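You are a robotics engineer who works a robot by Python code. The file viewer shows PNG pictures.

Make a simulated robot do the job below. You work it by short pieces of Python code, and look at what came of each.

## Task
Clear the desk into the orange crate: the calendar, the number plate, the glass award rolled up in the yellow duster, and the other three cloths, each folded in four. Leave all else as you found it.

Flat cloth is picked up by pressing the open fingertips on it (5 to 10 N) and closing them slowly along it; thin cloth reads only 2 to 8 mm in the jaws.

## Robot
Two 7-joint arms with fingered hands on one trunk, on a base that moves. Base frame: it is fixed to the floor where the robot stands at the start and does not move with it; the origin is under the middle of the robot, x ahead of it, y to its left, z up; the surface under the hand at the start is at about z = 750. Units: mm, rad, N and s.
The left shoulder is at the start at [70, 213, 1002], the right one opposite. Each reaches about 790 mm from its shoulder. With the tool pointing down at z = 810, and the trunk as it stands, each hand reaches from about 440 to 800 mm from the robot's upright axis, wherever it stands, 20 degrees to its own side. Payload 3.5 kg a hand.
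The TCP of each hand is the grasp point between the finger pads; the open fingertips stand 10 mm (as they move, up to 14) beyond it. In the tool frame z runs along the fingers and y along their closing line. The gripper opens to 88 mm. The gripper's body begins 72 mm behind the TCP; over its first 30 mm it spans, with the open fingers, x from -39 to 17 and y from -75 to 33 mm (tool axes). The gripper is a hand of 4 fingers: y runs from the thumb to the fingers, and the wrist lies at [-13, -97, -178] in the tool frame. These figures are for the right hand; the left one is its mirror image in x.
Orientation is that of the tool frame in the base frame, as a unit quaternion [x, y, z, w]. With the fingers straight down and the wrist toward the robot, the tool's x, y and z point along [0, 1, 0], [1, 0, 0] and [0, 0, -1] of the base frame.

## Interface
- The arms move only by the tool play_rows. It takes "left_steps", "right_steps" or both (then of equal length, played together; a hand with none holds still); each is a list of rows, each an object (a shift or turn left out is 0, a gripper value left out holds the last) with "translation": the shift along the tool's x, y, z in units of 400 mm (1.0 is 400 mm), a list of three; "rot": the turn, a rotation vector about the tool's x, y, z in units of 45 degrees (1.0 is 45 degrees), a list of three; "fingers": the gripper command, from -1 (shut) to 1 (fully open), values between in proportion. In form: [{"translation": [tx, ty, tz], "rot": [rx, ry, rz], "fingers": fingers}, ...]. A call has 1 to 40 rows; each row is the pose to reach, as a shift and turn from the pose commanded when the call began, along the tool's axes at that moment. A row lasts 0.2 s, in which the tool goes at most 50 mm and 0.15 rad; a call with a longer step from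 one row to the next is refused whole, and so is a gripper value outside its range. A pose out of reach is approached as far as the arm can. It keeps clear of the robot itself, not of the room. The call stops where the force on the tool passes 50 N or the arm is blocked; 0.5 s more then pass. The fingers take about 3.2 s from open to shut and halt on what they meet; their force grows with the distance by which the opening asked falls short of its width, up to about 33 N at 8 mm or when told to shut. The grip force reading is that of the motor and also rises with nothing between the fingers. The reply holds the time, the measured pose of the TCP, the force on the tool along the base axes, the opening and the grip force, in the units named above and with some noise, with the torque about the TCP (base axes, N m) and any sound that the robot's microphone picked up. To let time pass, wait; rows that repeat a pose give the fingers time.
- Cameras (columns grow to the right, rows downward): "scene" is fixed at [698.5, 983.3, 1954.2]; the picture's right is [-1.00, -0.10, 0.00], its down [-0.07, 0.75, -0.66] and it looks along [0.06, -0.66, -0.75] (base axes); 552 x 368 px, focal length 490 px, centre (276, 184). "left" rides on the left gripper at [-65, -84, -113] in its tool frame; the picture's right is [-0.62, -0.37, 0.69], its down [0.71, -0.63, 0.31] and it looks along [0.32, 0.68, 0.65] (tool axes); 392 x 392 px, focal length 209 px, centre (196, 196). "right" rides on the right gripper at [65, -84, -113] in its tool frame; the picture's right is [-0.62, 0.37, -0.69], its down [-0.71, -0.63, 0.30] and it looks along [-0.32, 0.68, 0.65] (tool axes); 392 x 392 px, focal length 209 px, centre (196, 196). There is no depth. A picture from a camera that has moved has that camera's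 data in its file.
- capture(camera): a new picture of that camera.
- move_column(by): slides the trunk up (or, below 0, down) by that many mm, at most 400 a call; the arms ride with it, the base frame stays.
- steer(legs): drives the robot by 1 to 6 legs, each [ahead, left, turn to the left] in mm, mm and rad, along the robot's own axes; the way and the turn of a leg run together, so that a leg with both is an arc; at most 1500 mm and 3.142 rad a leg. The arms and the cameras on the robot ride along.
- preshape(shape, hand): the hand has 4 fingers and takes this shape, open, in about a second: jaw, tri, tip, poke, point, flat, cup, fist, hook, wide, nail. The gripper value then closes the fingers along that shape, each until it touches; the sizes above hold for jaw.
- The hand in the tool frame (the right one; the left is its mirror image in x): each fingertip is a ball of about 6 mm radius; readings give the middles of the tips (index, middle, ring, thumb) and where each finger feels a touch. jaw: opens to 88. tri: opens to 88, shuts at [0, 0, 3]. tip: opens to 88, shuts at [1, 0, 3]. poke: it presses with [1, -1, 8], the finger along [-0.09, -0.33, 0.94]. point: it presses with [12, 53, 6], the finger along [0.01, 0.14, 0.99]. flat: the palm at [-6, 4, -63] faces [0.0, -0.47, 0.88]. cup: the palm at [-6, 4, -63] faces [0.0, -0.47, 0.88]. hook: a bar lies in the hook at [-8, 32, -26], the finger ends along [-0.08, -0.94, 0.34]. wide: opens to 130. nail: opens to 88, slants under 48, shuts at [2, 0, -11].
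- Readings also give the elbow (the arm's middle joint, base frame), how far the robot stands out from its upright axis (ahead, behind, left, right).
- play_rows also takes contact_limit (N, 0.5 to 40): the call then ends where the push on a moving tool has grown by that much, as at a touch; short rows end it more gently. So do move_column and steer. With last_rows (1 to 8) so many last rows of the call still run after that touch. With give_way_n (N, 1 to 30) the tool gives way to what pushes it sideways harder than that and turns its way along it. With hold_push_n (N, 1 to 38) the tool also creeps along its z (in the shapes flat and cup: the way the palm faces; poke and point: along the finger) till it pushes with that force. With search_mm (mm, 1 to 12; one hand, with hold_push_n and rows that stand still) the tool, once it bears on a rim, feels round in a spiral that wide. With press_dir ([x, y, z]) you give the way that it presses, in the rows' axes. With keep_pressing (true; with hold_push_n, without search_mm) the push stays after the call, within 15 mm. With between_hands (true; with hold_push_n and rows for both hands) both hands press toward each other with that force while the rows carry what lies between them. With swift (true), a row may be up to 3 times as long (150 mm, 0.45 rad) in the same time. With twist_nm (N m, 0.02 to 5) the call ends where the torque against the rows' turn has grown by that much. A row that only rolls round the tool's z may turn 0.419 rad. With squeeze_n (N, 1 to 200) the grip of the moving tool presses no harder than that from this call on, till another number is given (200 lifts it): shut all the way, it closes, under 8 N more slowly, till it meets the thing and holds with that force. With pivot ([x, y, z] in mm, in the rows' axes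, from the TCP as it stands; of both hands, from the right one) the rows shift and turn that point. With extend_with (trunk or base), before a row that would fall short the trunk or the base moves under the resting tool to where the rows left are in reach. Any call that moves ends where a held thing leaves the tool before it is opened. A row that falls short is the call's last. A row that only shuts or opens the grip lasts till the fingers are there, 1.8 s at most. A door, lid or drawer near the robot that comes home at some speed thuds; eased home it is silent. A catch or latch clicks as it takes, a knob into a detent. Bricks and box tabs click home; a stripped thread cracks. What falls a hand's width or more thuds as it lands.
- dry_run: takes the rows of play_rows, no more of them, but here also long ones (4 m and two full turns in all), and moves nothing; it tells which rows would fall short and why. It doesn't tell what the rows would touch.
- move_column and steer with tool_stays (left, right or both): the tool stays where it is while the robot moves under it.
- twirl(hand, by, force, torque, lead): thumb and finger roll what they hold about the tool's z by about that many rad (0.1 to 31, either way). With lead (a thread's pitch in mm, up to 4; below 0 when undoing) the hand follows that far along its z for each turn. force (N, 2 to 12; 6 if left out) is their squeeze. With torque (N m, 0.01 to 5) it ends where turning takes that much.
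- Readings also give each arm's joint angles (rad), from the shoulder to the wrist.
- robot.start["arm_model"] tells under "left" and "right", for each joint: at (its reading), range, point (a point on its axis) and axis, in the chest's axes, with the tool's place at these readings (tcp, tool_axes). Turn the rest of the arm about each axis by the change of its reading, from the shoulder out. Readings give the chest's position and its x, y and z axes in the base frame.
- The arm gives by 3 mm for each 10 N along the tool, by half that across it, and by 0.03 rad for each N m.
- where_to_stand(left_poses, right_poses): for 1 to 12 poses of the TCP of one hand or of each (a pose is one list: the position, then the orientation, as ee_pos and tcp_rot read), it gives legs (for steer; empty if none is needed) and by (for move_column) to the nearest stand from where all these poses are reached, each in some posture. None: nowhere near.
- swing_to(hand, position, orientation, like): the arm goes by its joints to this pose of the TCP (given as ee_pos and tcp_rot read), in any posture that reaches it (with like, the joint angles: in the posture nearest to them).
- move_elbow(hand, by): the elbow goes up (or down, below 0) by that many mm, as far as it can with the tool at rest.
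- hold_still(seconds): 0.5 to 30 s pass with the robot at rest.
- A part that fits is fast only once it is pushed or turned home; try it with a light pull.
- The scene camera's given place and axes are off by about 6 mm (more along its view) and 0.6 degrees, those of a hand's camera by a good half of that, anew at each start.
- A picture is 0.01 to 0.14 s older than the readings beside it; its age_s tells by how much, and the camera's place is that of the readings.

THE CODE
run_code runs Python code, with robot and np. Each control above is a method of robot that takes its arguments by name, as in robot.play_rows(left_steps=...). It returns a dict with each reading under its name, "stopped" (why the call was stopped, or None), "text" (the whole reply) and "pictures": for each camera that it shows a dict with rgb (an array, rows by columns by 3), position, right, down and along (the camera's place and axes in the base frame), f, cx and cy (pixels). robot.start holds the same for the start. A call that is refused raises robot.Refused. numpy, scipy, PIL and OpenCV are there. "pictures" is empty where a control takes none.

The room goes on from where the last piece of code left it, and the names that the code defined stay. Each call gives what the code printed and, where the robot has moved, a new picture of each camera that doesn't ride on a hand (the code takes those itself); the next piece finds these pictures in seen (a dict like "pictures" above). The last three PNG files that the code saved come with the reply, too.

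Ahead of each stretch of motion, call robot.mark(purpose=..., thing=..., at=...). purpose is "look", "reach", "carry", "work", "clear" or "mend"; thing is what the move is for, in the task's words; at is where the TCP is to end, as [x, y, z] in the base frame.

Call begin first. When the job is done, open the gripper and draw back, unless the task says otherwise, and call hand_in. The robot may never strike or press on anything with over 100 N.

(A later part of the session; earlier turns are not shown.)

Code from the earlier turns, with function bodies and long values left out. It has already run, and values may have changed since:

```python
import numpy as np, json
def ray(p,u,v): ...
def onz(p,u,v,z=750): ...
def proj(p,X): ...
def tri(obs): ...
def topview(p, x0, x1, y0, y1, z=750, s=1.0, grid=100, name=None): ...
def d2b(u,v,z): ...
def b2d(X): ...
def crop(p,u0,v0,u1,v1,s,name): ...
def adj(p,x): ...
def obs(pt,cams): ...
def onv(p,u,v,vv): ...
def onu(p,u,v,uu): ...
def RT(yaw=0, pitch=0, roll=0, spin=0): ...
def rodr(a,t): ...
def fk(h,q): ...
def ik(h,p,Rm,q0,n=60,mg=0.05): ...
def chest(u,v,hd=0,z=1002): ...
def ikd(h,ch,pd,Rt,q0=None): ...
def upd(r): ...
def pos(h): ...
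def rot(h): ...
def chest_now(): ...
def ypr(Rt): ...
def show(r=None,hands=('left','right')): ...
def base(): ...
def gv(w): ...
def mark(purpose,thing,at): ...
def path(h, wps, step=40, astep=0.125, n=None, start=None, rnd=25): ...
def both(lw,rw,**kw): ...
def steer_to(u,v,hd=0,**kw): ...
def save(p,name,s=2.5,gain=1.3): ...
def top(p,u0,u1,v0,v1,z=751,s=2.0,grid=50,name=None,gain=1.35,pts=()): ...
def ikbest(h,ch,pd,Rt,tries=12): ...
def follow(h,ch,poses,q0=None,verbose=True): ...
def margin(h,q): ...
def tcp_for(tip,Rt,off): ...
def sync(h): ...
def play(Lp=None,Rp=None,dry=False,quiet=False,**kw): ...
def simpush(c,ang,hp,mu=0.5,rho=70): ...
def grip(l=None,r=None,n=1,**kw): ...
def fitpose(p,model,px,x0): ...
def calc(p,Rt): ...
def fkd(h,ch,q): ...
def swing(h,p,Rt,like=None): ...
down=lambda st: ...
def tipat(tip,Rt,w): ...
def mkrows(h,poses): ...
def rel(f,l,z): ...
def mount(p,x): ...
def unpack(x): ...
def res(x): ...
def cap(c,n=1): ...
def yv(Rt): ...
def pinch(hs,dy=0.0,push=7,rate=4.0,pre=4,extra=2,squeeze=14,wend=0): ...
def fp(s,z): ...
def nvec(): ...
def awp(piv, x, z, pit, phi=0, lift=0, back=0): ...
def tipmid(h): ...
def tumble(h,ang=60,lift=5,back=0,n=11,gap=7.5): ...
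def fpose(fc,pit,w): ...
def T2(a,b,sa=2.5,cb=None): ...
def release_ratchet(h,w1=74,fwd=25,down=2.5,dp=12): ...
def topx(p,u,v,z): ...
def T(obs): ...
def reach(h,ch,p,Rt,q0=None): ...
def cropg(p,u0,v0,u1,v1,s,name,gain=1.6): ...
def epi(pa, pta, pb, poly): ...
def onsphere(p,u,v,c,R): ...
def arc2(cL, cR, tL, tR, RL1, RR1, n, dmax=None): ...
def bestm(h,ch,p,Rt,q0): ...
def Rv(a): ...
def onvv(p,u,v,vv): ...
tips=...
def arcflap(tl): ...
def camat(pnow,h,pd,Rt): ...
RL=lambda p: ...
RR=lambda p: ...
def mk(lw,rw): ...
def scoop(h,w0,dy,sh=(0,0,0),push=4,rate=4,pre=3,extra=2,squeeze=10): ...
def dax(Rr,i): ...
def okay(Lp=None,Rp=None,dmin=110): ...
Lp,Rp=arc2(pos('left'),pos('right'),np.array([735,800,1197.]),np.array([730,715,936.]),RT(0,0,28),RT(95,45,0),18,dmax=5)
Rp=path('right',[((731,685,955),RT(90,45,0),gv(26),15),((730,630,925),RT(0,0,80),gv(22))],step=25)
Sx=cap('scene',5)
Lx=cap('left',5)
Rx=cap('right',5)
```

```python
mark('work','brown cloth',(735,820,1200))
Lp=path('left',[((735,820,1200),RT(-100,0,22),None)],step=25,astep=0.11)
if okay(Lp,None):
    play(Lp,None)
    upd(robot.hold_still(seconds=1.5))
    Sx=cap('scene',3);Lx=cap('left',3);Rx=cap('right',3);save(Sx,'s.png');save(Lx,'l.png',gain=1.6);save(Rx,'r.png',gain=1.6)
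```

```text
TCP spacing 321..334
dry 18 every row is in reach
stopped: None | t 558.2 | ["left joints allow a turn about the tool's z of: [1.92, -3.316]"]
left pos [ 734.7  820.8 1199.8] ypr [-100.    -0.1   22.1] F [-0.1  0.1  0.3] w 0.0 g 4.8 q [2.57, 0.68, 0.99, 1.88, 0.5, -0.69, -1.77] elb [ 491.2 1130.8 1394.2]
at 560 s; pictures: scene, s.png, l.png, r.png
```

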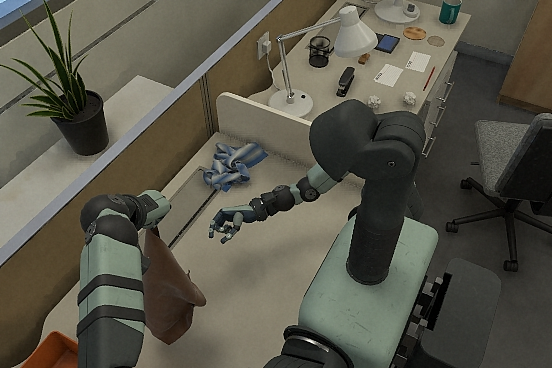

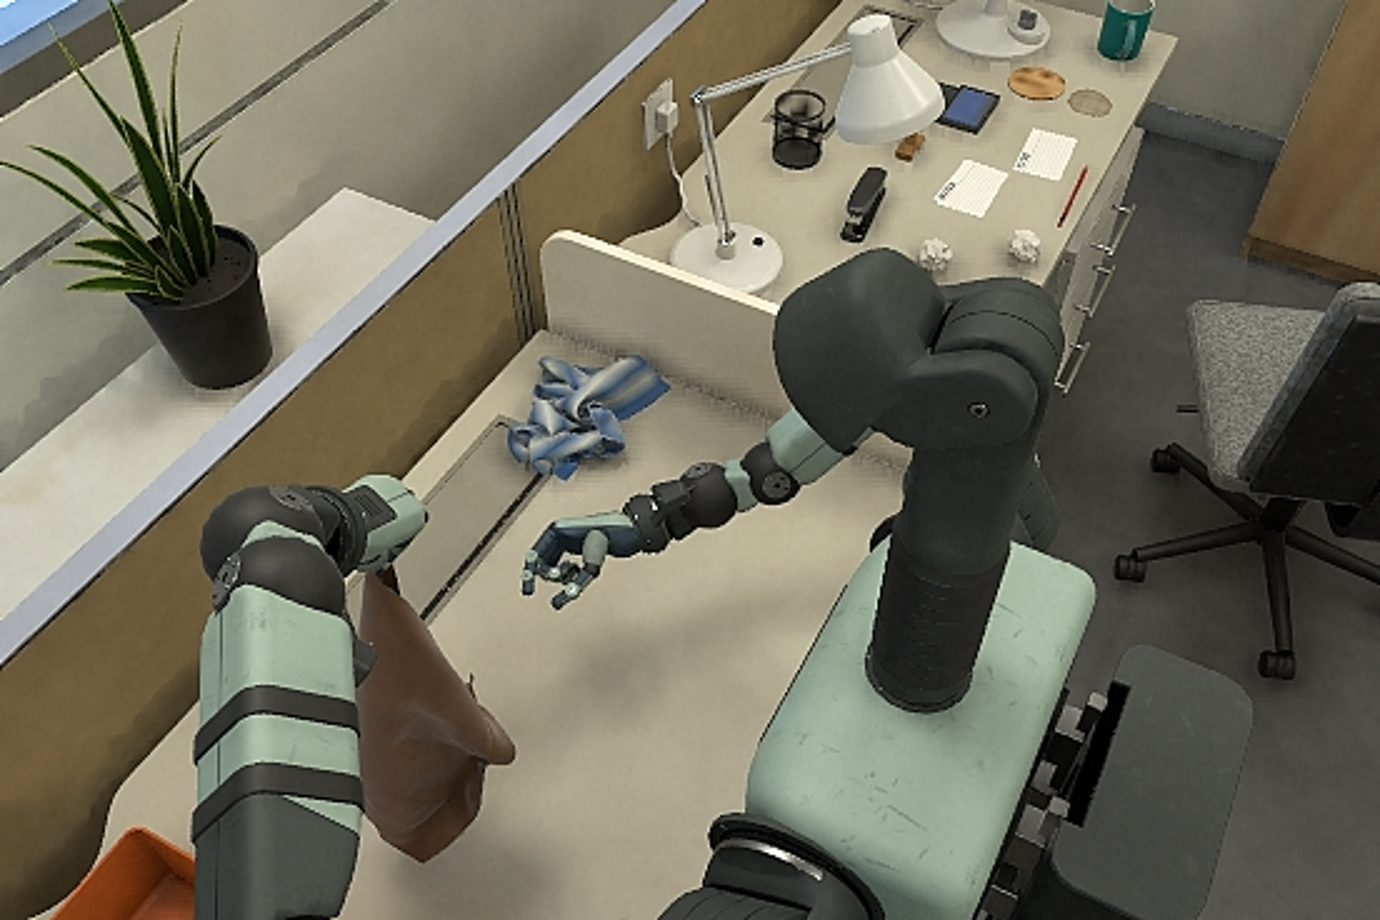

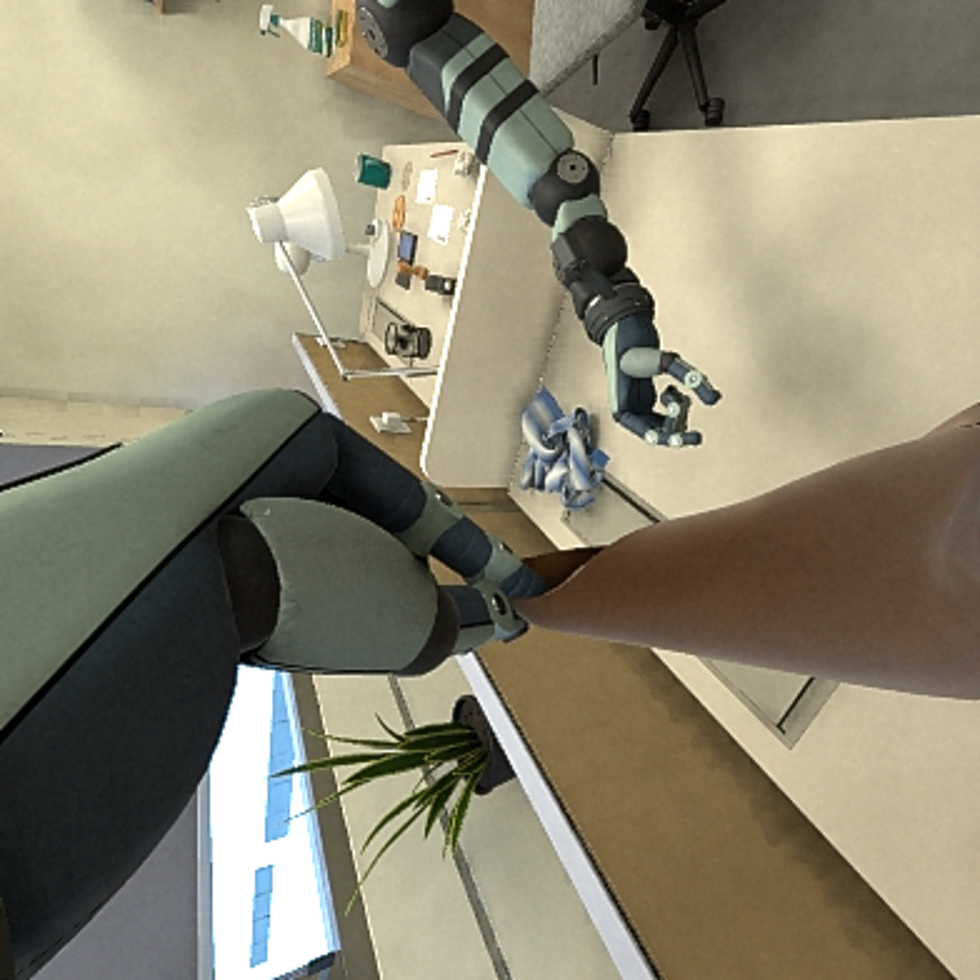

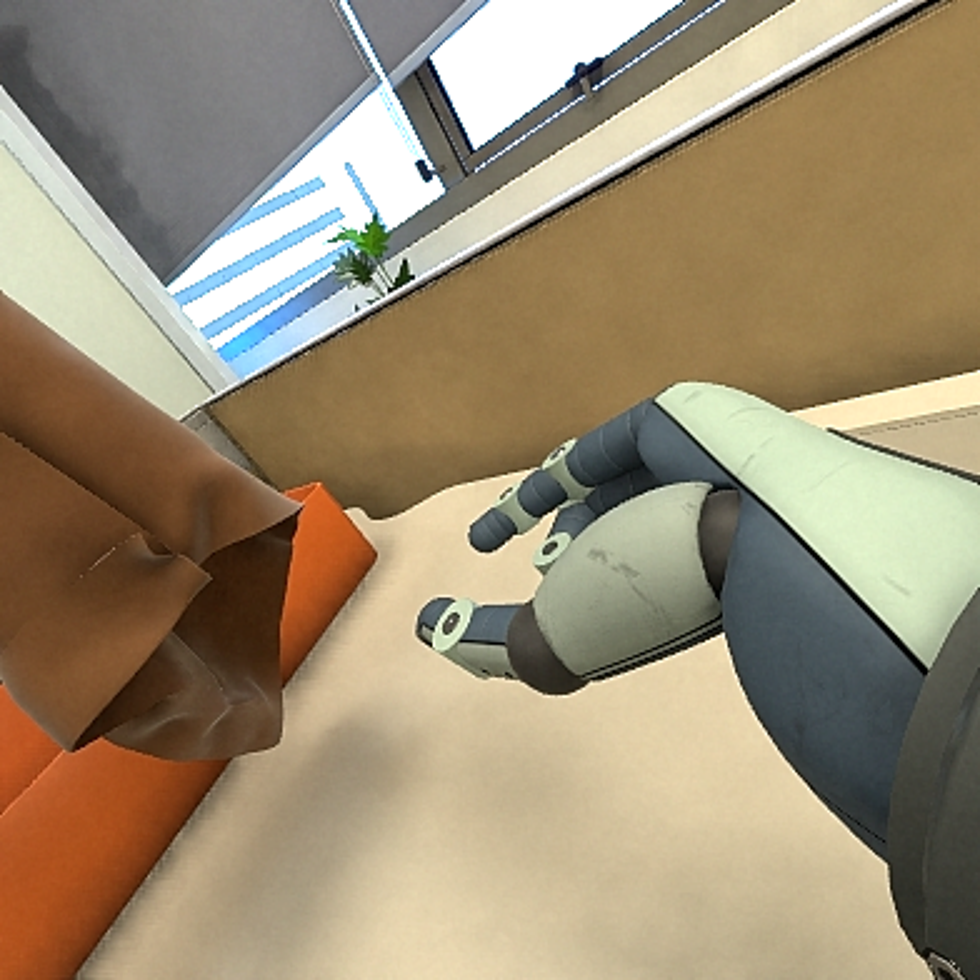

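```python
Sx=cap('scene',5);Rx=cap('right',5)
cropg(Rx,0,170,130,310,7,'r.png',2.2);cropg(Sx,145,245,225,350,9,'s.png',2.2)
T([(Rx,212/2.5,577/2.5),(Sx,471/2.5,675/2.5)])
T([(Rx,73/2.5,751/2.5),(Sx,514/2.5,760/2.5)])
print(onsphere(Rx,212/2.5,577/2.5,pos('left'),305))
```

```text
[727.1 755.1 944.6] [[0.5, -1.3], [0.4, 0.4]]
[656.2 799.  920.4] [[-1.6, 3.1], [-1.0, -0.6]]
305 88 [673.5 611.9 985.9]
305 394 [774.6 888.5 904.9]
None
at 560 s; pictures: r.png, s.png
```

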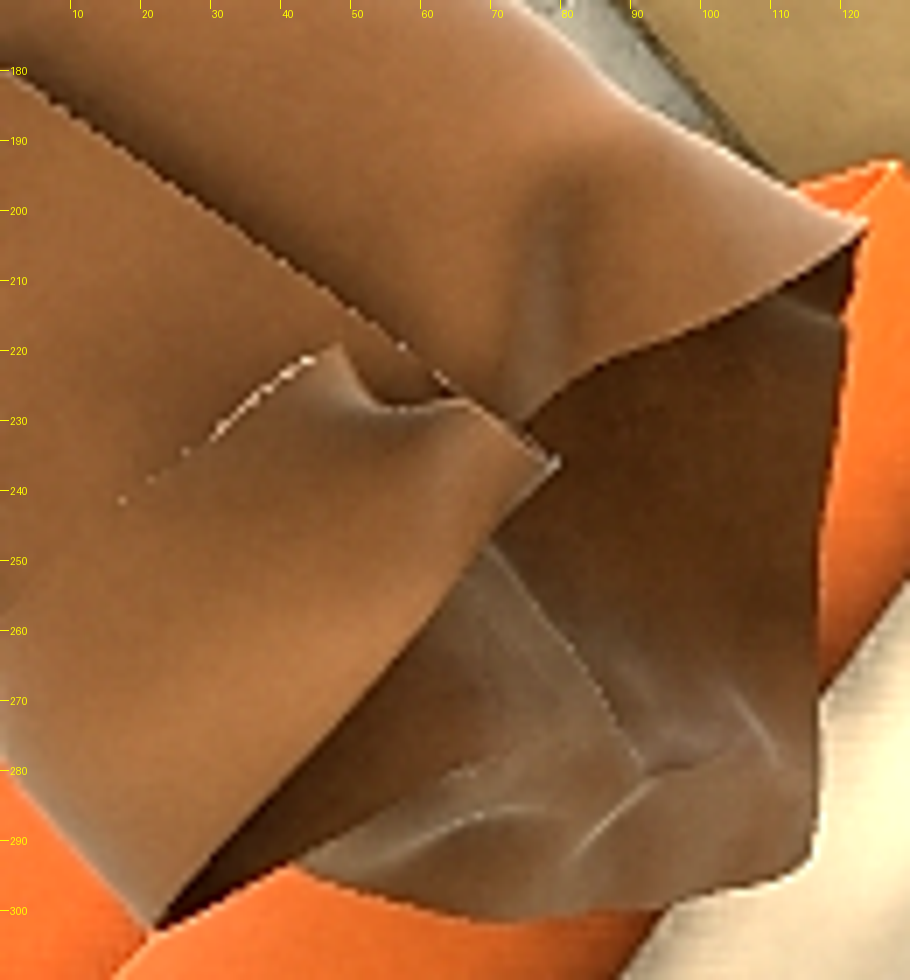

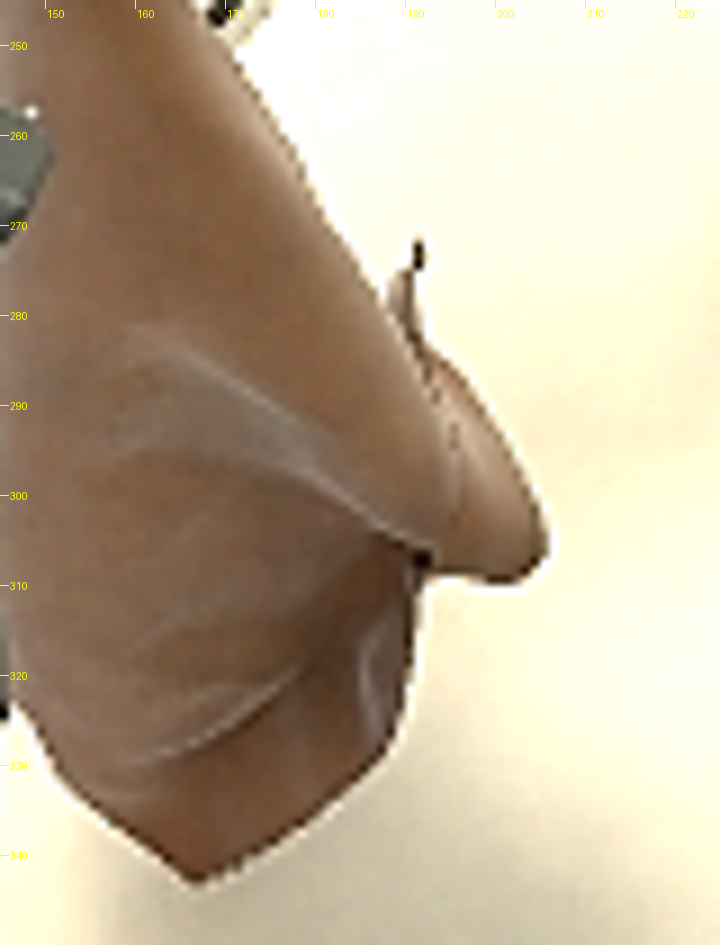

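```python
mark('reach','brown cloth',(730,690,945))
Lp,Rp=both([((745,825,1200),RT(-135,0,15),None)],[((738,685,945),RT(25,0,85),gv(20))],step=15,astep=0.08)
if okay(Lp,Rp):
    play(Lp,Rp)
    upd(robot.hold_still(seconds=2.0))
    Sx=cap('scene',3);Lx=cap('left',3);Rx=cap('right',3);cropg(Sx,120,200,260,350,6,'s.png',2.0);save(Lx,'l.png',gain=1.6);save(Rx,'r.png',gain=1.8)
```

```text
TCP spacing 291..331
dry 10 every row is in reach
stopped: None | t 563.0 | ["left joints allow a turn about the tool's z of: [1.745, -4.014]", "right joints allow a turn about the tool's z of: [2.618, -0.873]"]
left pos [ 745.4  824.  1200.5] ypr [-135.1   -0.    15. ] F [-0.3 -0.1 -0.1] w 0.0 g 5.0 q [2.46, 0.43, 0.84, 1.44, 0.34, -1.35, -2.23] elb [ 536.3 1068.4 1398.9]
right pos [739.1 685.9 944.6] ypr [24.9 -0.1 85.1] F [1.4 0.8 0.9] w 18.1 g 0.1 q [1.12, 0.9, 1.34, 1.58, -0.27, -0.67, -0.48] elb [ 526.7  325.6 1100.1]
at 565 s; pictures: scene, s.png, l.png, r.png
```

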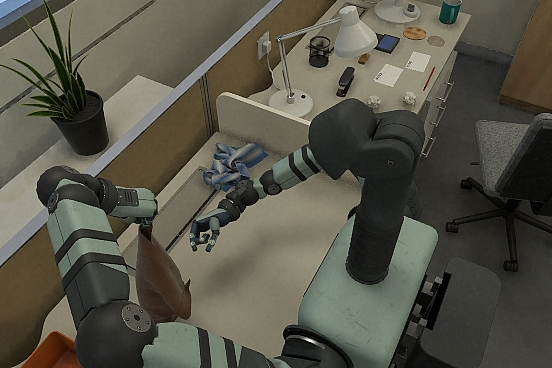

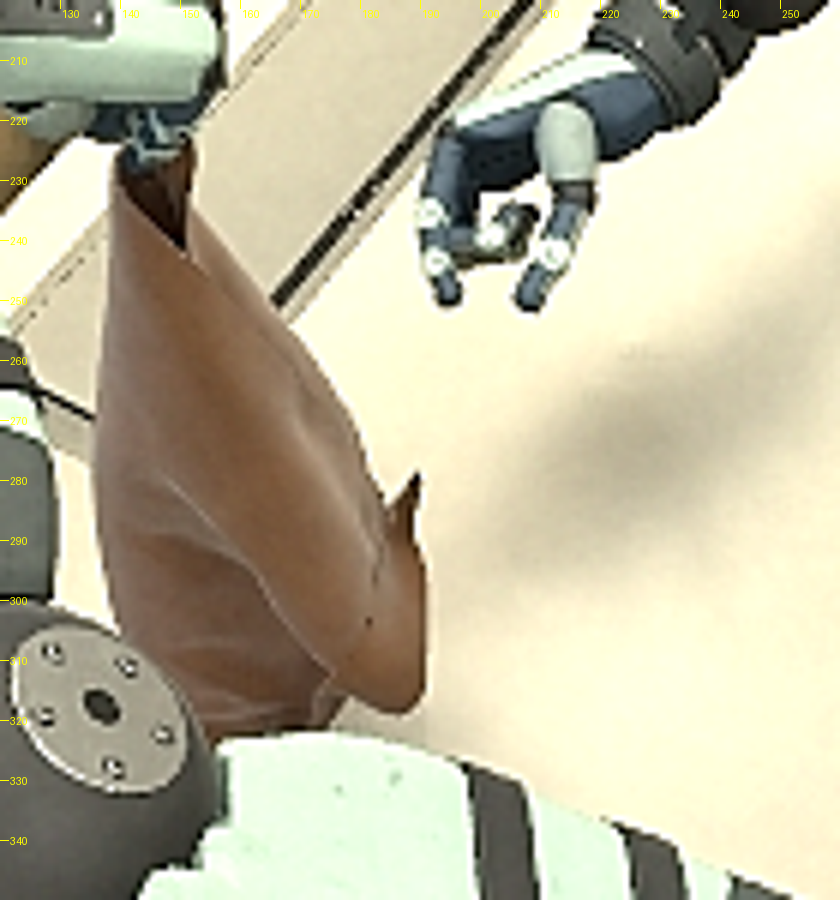

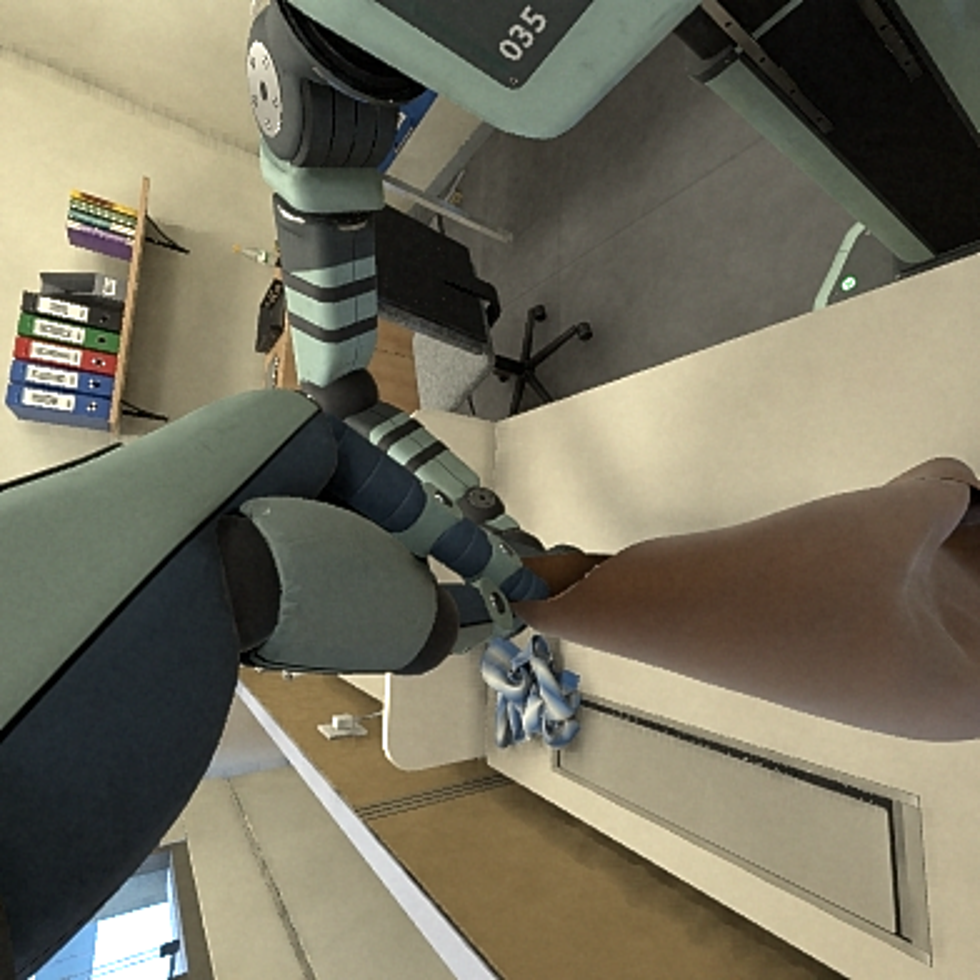

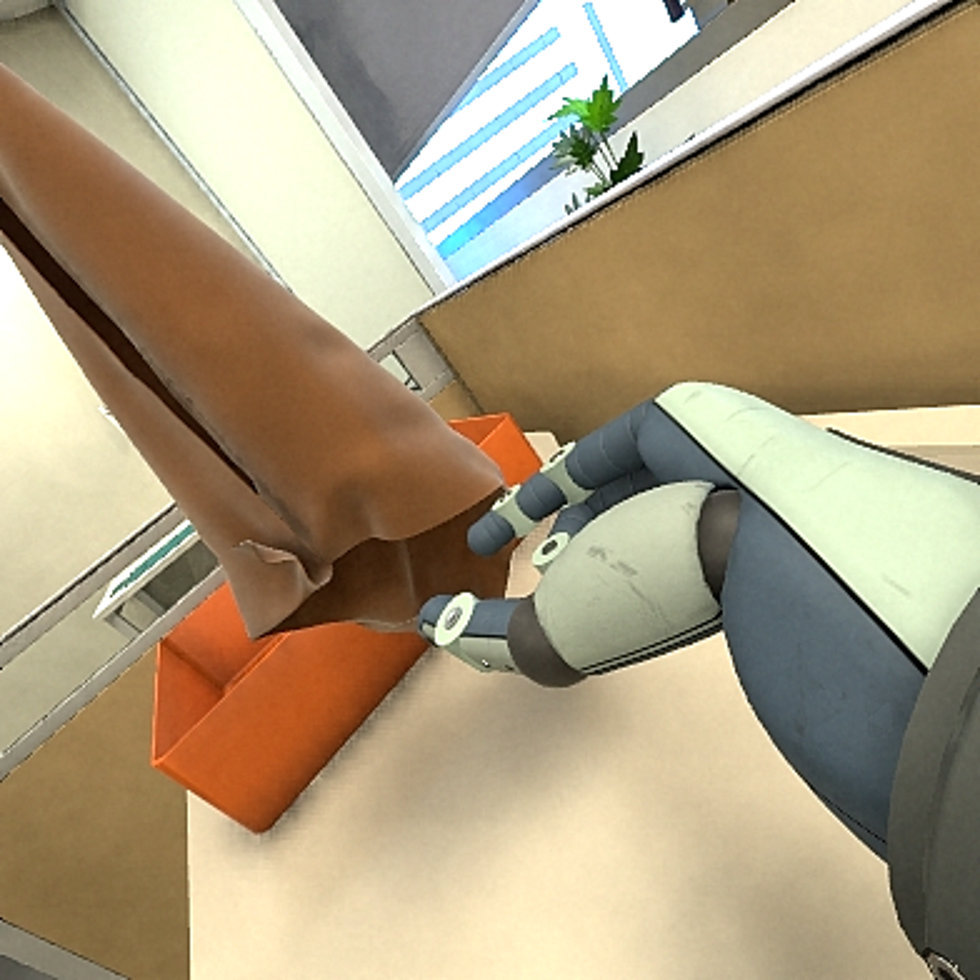

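```python
Sx=cap('scene',5);Rx=cap('right',5)
cropg(Rx,80,190,160,270,12,'r.png',2.4);cropg(Sx,170,235,220,325,12,'s.png',2.0)
T([(Rx,127,234.5),(Sx,189.5,278.5)])
T([(Rx,174,247),(Sx,208.3,249.5)])
T([(Rx,194.5,215),(Sx,195,249)])
print(tips('right'))
T([(Rx,101,255),(Sx,187,318)])
```

```text
[710.8 773.2 947.5] [[0.4, -0.9], [0.4, 0.2]]
[721.6 684.4 945.1] [[-1.3, 3.5], [-0.9, -0.5]]
[752.2 697.3 943.5] [[-1.2, 3.3], [-0.9, -0.8]]
[[751.6 696.5 944. ]
 [752.5 649.4 939.9]
 [753.6 640.5 927.8]
 [722.6 681.  944.7]]
[669.9 849.6 925.8] [[-0.4, 0.8], [-0.4, -0.2]]
at 566 s; pictures: r.png, s.png
```

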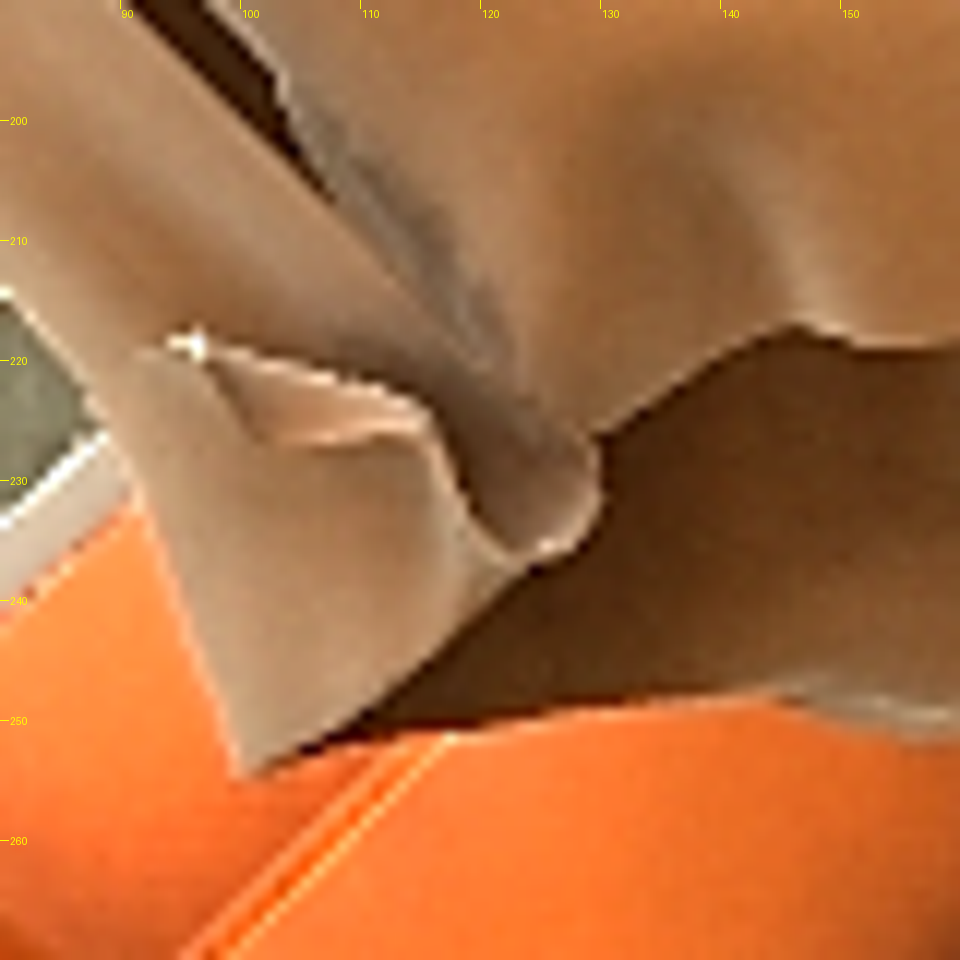

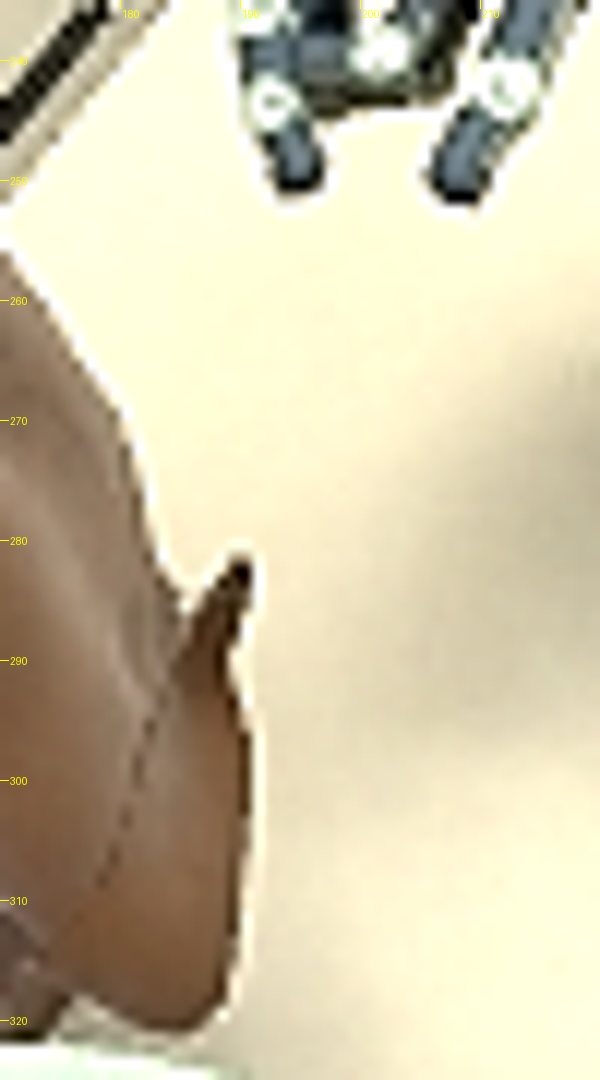

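```python
upd(robot.hold_still(seconds=4))
Rx=cap('right',3);Sx=cap('scene',3);Rx2=cap('right',2)
cropg(Rx,80,190,160,270,12,'r.png',2.4);cropg(Sx,165,265,215,325,16,'s.png',2.0);cropg(Rx2,80,190,160,270,12,'r2.png',2.4)
```

```text
at 570 s; pictures: scene, r.png, s.png, r2.png
```

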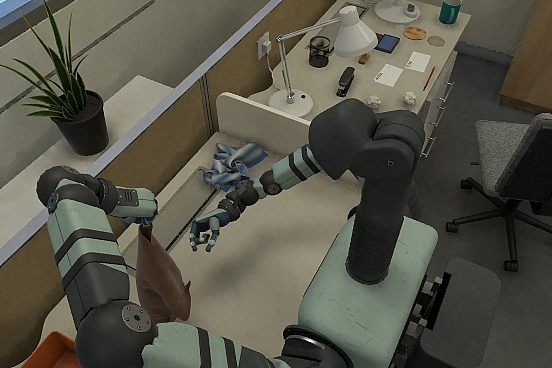

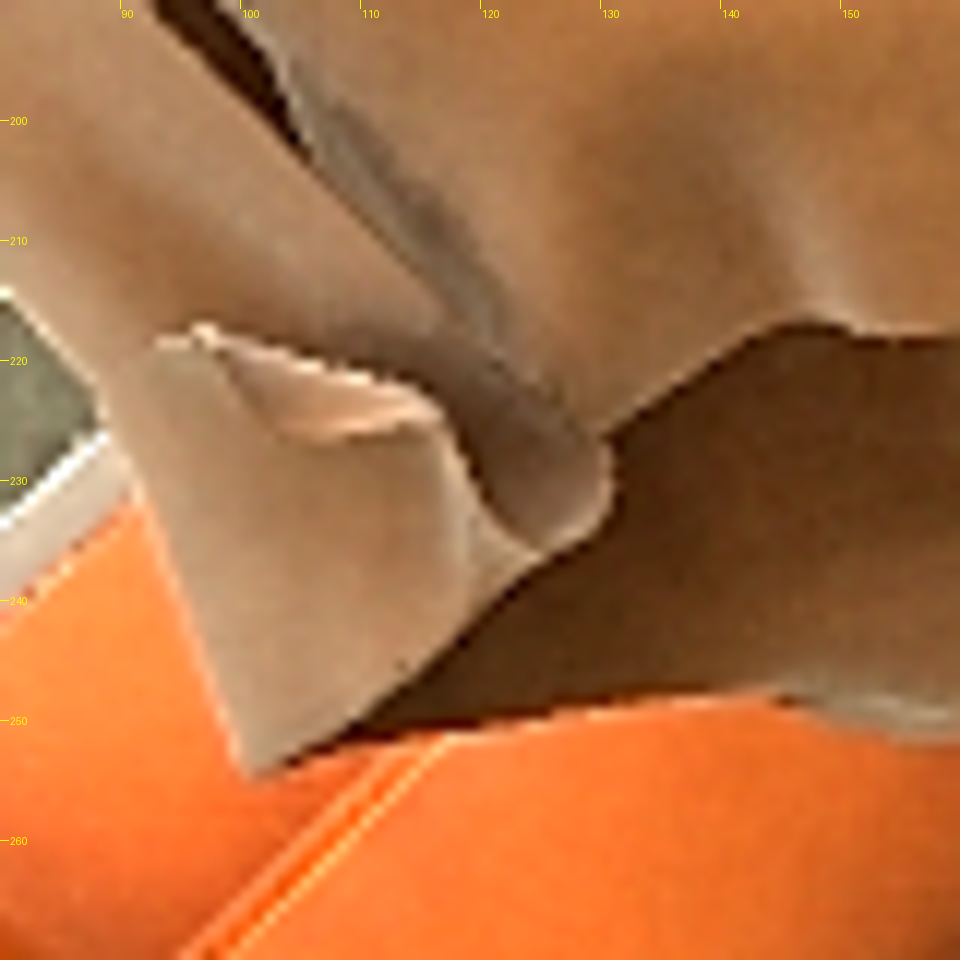

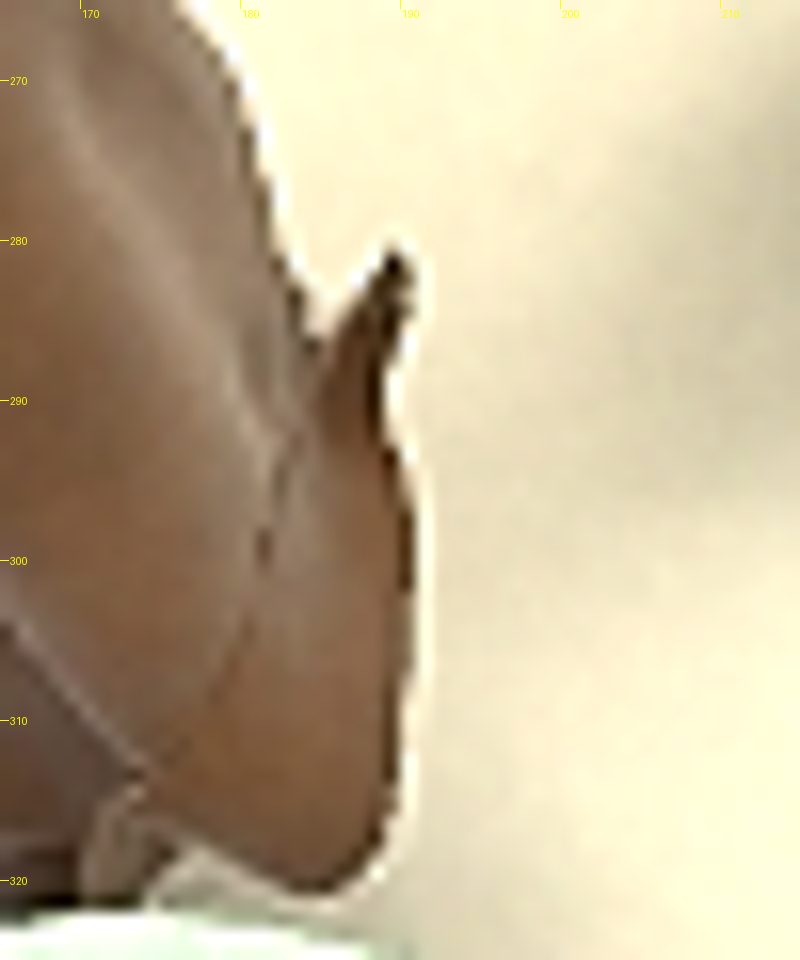

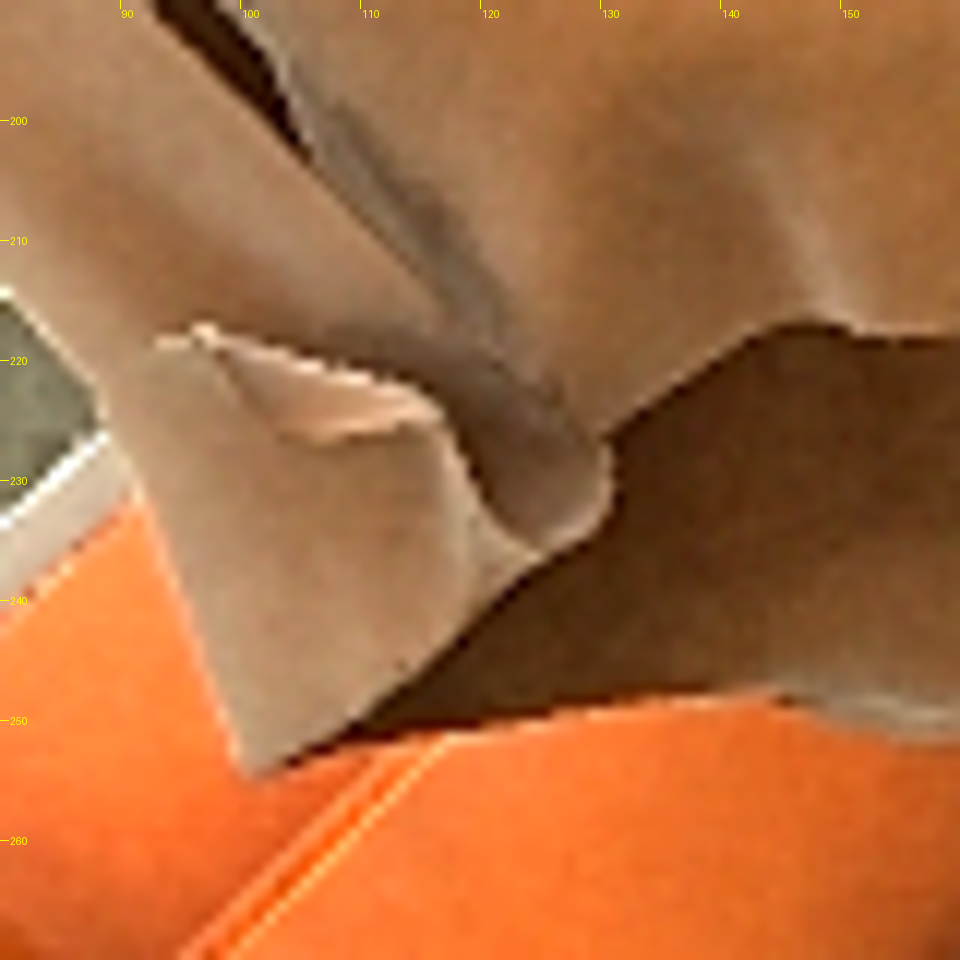

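```python
T([(Rx,128,234.5),(Sx,189.7,280.8)])
pl=[(189.5,280.5),(186,286),(183.5,291),(182,297),(181,303),(178,310),(174,314)]
for pt in ((119,232),(116.5,224),(108,221),(97,218),(92,219)):
    print(pt,end=' '); epi(Rx,pt,Sx,pl)
pl2=[(189.5,280.5),(189,286),(189,292),(190.5,298),(190,310),(188.5,318),(185,321)]
for pt in ((122,238),(116,244),(108,251),(101,254.5)):
    print('fold',pt,end=' '); epi(Rx,pt,Sx,pl2)
for X in ((712,778,947),(705,790,970)):
    print(X,proj(Rx,d2b(*X)),proj(Sx,d2b(*X)))
print(b2d(Rx['position']))
# edge 1 candidates: depth along ray for the point that is on the straight line pinch->turn
A=np.array([712,778,950.]);B=pos('left')
for t in (0.1,0.2,0.3): X=A+(B-A)*t; print(X,proj(Rx,d2b(*X)))
```

```text
[710.  776.8 944.9] [[-0.3, 0.7], [-0.3, -0.2]]
(119, 232) [706.5 801.8 946.5] err 0.0 [184.3 289.5]
(116.5, 224) [707.5 792.4 956.5] err 4.4 [186.9 284.6]
(108, 221) [703.8 795.8 964.5] err 4.2 [186.8 284.7]
(97, 218) [698.8 800.  974.1] err 3.5 [186.7 284.9]
(92, 219) [695.9 800.6 977.2] err 1.5 [186.9 284.6]
fold (122, 238) [704.1 787.  943.6] err 0.0 [189.1 285.4]
fold (116, 244) [695.  800.5 939. ] err 0.0 [189.2 292.8]
fold (108, 251) [683.2 813.2 935.4] err 0.1 [190.4 300.2]
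fold (101, 254.5) [673.8 828.5 933.4] err 0.0 [190.1 307.8]
(712, 778, 947) [127.5 232.2] [188.3 280.2]
(705, 790, 970) [104.8 220.1] [186.4 280.6]
[ 705.3  554.1 1019.8]
[715.4 782.6 975. ] [110.4 210.6]
[ 718.7  787.2 1000.1] [ 94.7 190.1]
[ 722.1  791.8 1025.1] [ 78.3 168.6]
at 570 s; pictures: none, as the robot has not moved
```

```python
sil=[(189.5,280.5),(185,286.5),(183,283),(181,276),(179,269),(175,263),(168,254)]
rid=[(183,296),(182,292),(177,284),(172,277),(168,269),(164,262)]
for pt in ((128,226),(122,221),(112,211),(100,198),(85,183)):
    print('sil',pt,end=' '); epi(Rx,pt,Sx,sil)
    print('rid',pt,end=' '); epi(Rx,pt,Sx,rid)
for pt in ((130,226),(145,217),(158,218),(122,214),(104,196)):
    print('C',pt,end=' '); epi(Rx,pt,Sx,sil[1:])
Lx=cap('left',3); cropg(Lx,322,170,392,240,12,'l.png',2.0); cropg(Sx,130,215,200,330,9,'s.png',2.3)
```

```text
sil (128, 226) [717.3 790.6 947.7] err 0.0 [183.2 283.4]
rid (128, 226) [718.1 803.7 943.8] err 0.0 [179.8 288.5]
sil (122, 221) [716.6 791.5 956.3] err 0.0 [182.7 281.9]
rid (122, 221) [717.4 805.3 952.7] err 0.1 [179.1 287.3]
sil (112, 211) [716.5 791.4 971.9] err 0.0 [181.7 278.5]
rid (112, 211) [717.4 807.6 968.6] err 0.0 [177.4 284.6]
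sil (100, 198) [717.1 790.8 990.3] err 0.0 [180.4 274. ]
rid (100, 198) [718.  810.5 987.8] err 0.1 [175.1 281.3]
sil (85, 183) [ 716.9  790.8 1010.8] err 0.1 [179.1 269.4]
rid (85, 183) [ 718.1  814.2 1009.9] err 0.0 [172.4 277.5]
C (130, 226) [718.8 789.6 946.5] err 0.0 [183. 283.]
C (145, 217) [735.6 775.2 946.7] err 0.0 [180.7 275.1]
C (158, 218) [744. 768. 938.] err 0.1 [180.2 273.1]
C (122, 214) [721.4 787.3 963.1] err 0.1 [181.6 278.2]
C (104, 196) [721.1 787.3 989.7] err 0.0 [179.9 272.2]
at 570 s; pictures: l.png, s.png
```

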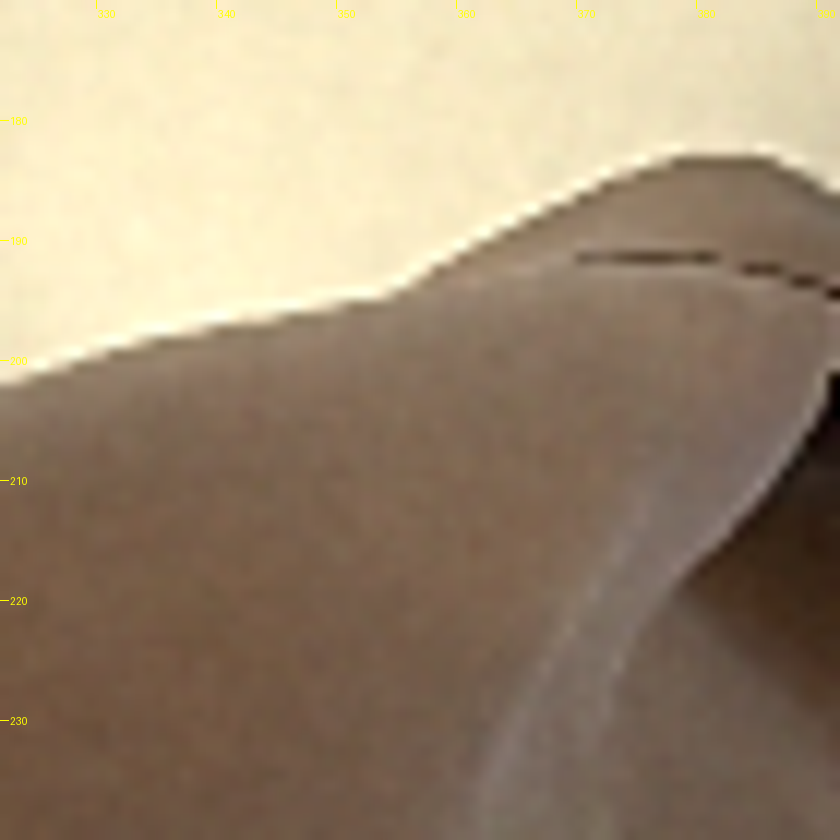

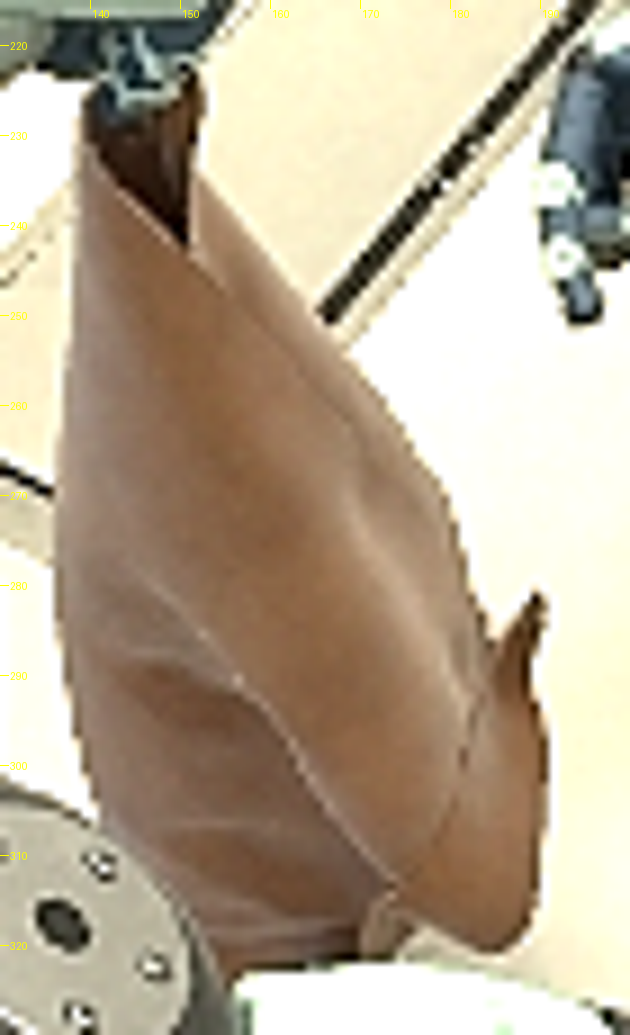

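```python
R_a=Rx
mark('mend','brown cloth',(705,740,966))
Rp=path('right',[((706,738,966),RT(10,0,85),gv(20))],step=15)
if okay(None,Rp):
    play(None,Rp)
    Rx=cap('right',3);Sx=cap('scene',3)
    cropg(Rx,110,180,210,280,10,'r.png',2.2);cropg(Sx,165,245,225,325,12,'s.png',2.0)
```

```text
TCP spacing 253..286
dry 6 every row is in reach
stopped: None | t 571.1 | ["right joints allow a turn about the tool's z of: [4.538, -1.571]"]
right pos [706.5 739.  966. ] ypr [10.   0.  84.9] F [1.4 1.  1. ] w 18.1 g 0.1 q [1.05, 0.95, 1.32, 1.98, -0.39, -0.12, -0.6] elb [ 509.9  316.5 1093. ]
at 571 s; pictures: scene, r.png, s.png
```

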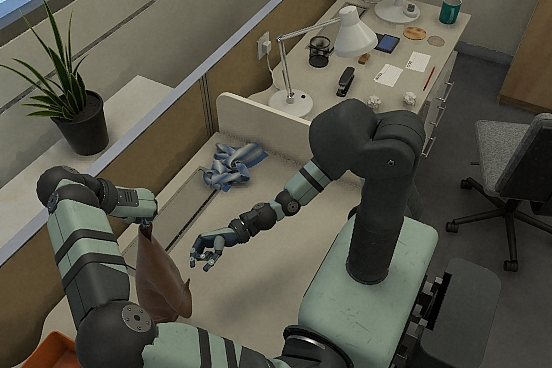

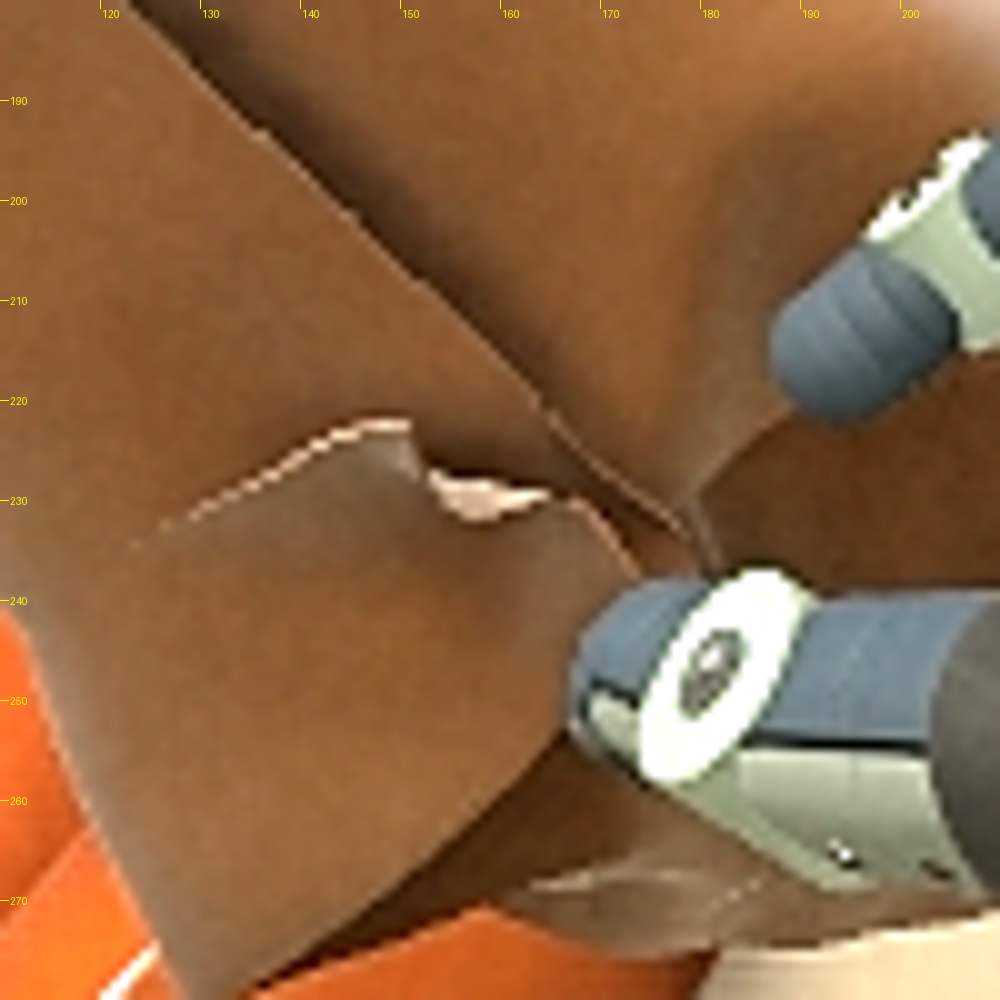

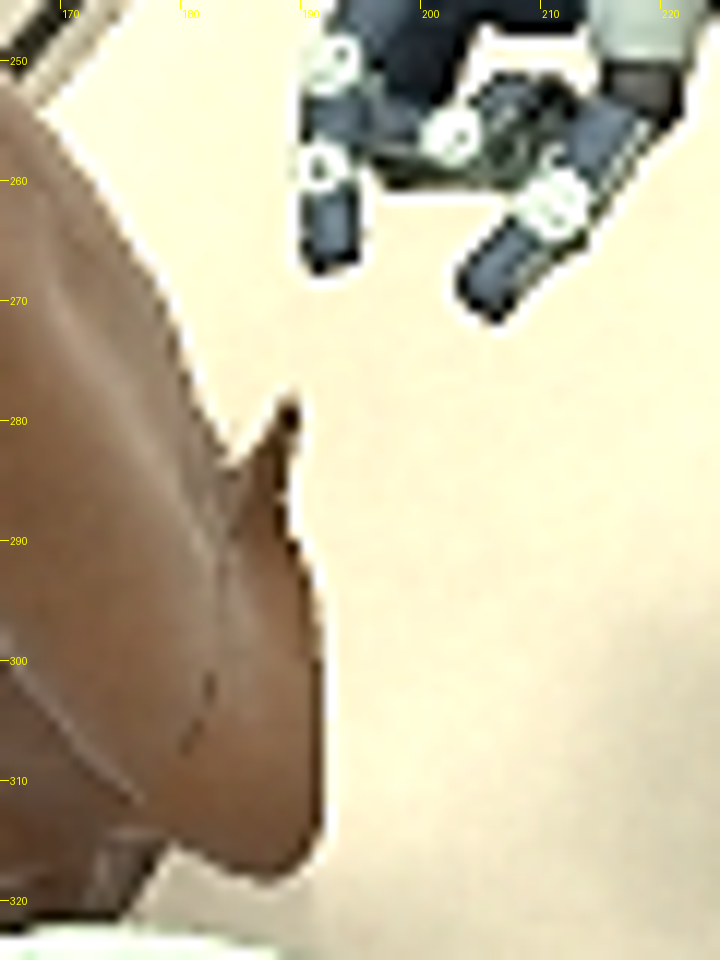

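```python
T([(R_a,97,217.7),(Rx,150.8,222.5)])
T([(R_a,116.3,223.5),(Rx,168,230)])
T([(R_a,105,226.5),(Rx,157,232)])
T([(Rx,150.8,222.5),(Sx,189,278.5)])
T([(Rx,168,230),(Sx,189,278.5)])
T([(Rx,174,246.5),(Sx,205.5,269)]);T([(Rx,194,215),(Sx,192.5,265.3)]);print(tips('right'))
pl2=[(189,278.5),(188.7,286),(190.5,292),(191.7,300),(191.5,314),(187,318)]
for pt in ((150.8,222.5),(143,223.5),(135,228),(126,233)):
    print('edge2',pt,end=' '); epi(Rx,pt,Sx,pl2)
```

```text
[701.9 768.9 981.3] [[-0.1, -0.3], [0.2, 0.4]]
[710.2 771.8 963.7] [[-0.0, -0.1], [0.0, 0.1]]
[701.4 771.9 969.8] [[-0.3, -0.9], [0.4, 1.1]]
[704.7 783.2 974.4] [[-1.4, 4.0], [-1.1, -1.2]]
[710.4 777.7 959.8] [[-1.0, 3.0], [-0.8, -0.9]]
[688.5 741.8 966.5] [[-1.3, 4.4], [-0.9, -0.9]]
[721.2 746.8 965. ] [[-1.2, 3.6], [-0.8, -1.0]]
[[721.3 746.1 965.5]
 [710.1 700.3 961.5]
 [708.9 691.3 949.4]
 [689.3 738.4 966.2]]
edge2 (150.8, 222.5) [704.7 783.2 974.4] err 5.9 [189.  278.5]
edge2 (143, 223.5) [701.2 785.6 978.9] err 3.6 [189.  278.5]
edge2 (135, 228) [696.7 788.7 981.5] err 0.1 [189.  279.1]
edge2 (126, 233) [691.  797.6 981.4] err 0.0 [188.8 283.3]
at 571 s; pictures: none, as the robot has not moved
```

```python
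mark('mend','brown cloth',(695,787,964))
Rg=RT(12,0,85)
Rp=path('right',[((699,765,965),Rg,gv(20),10),((695,787,964),Rg,gv(20),7)],step=10)
if okay(None,Rp):
    play(None,Rp)
    Rx=cap('right',2);Sx=cap('scene',2)
    cropg(Rx,130,170,230,270,10,'r.png',2.2);cropg(Sx,160,255,220,325,12,'s.png',2.0)
```

```text
TCP spacing 244..251
dry 8 every row is in reach
stopped: None | t 573.3 | ["right joints allow a turn about the tool's z of: [4.538, -3.316]"]
right pos [695.2 787.4 964.1] ypr [11.8 -0.2 85.1] F [1.4 0.8 1.1] w 18.1 g 0.0 q [1.02, 0.82, 1.34, 1.97, -0.38, -0.03, -0.64] elb [ 530.4  342.4 1075.1]
at 573 s; pictures: scene, r.png, s.png
```

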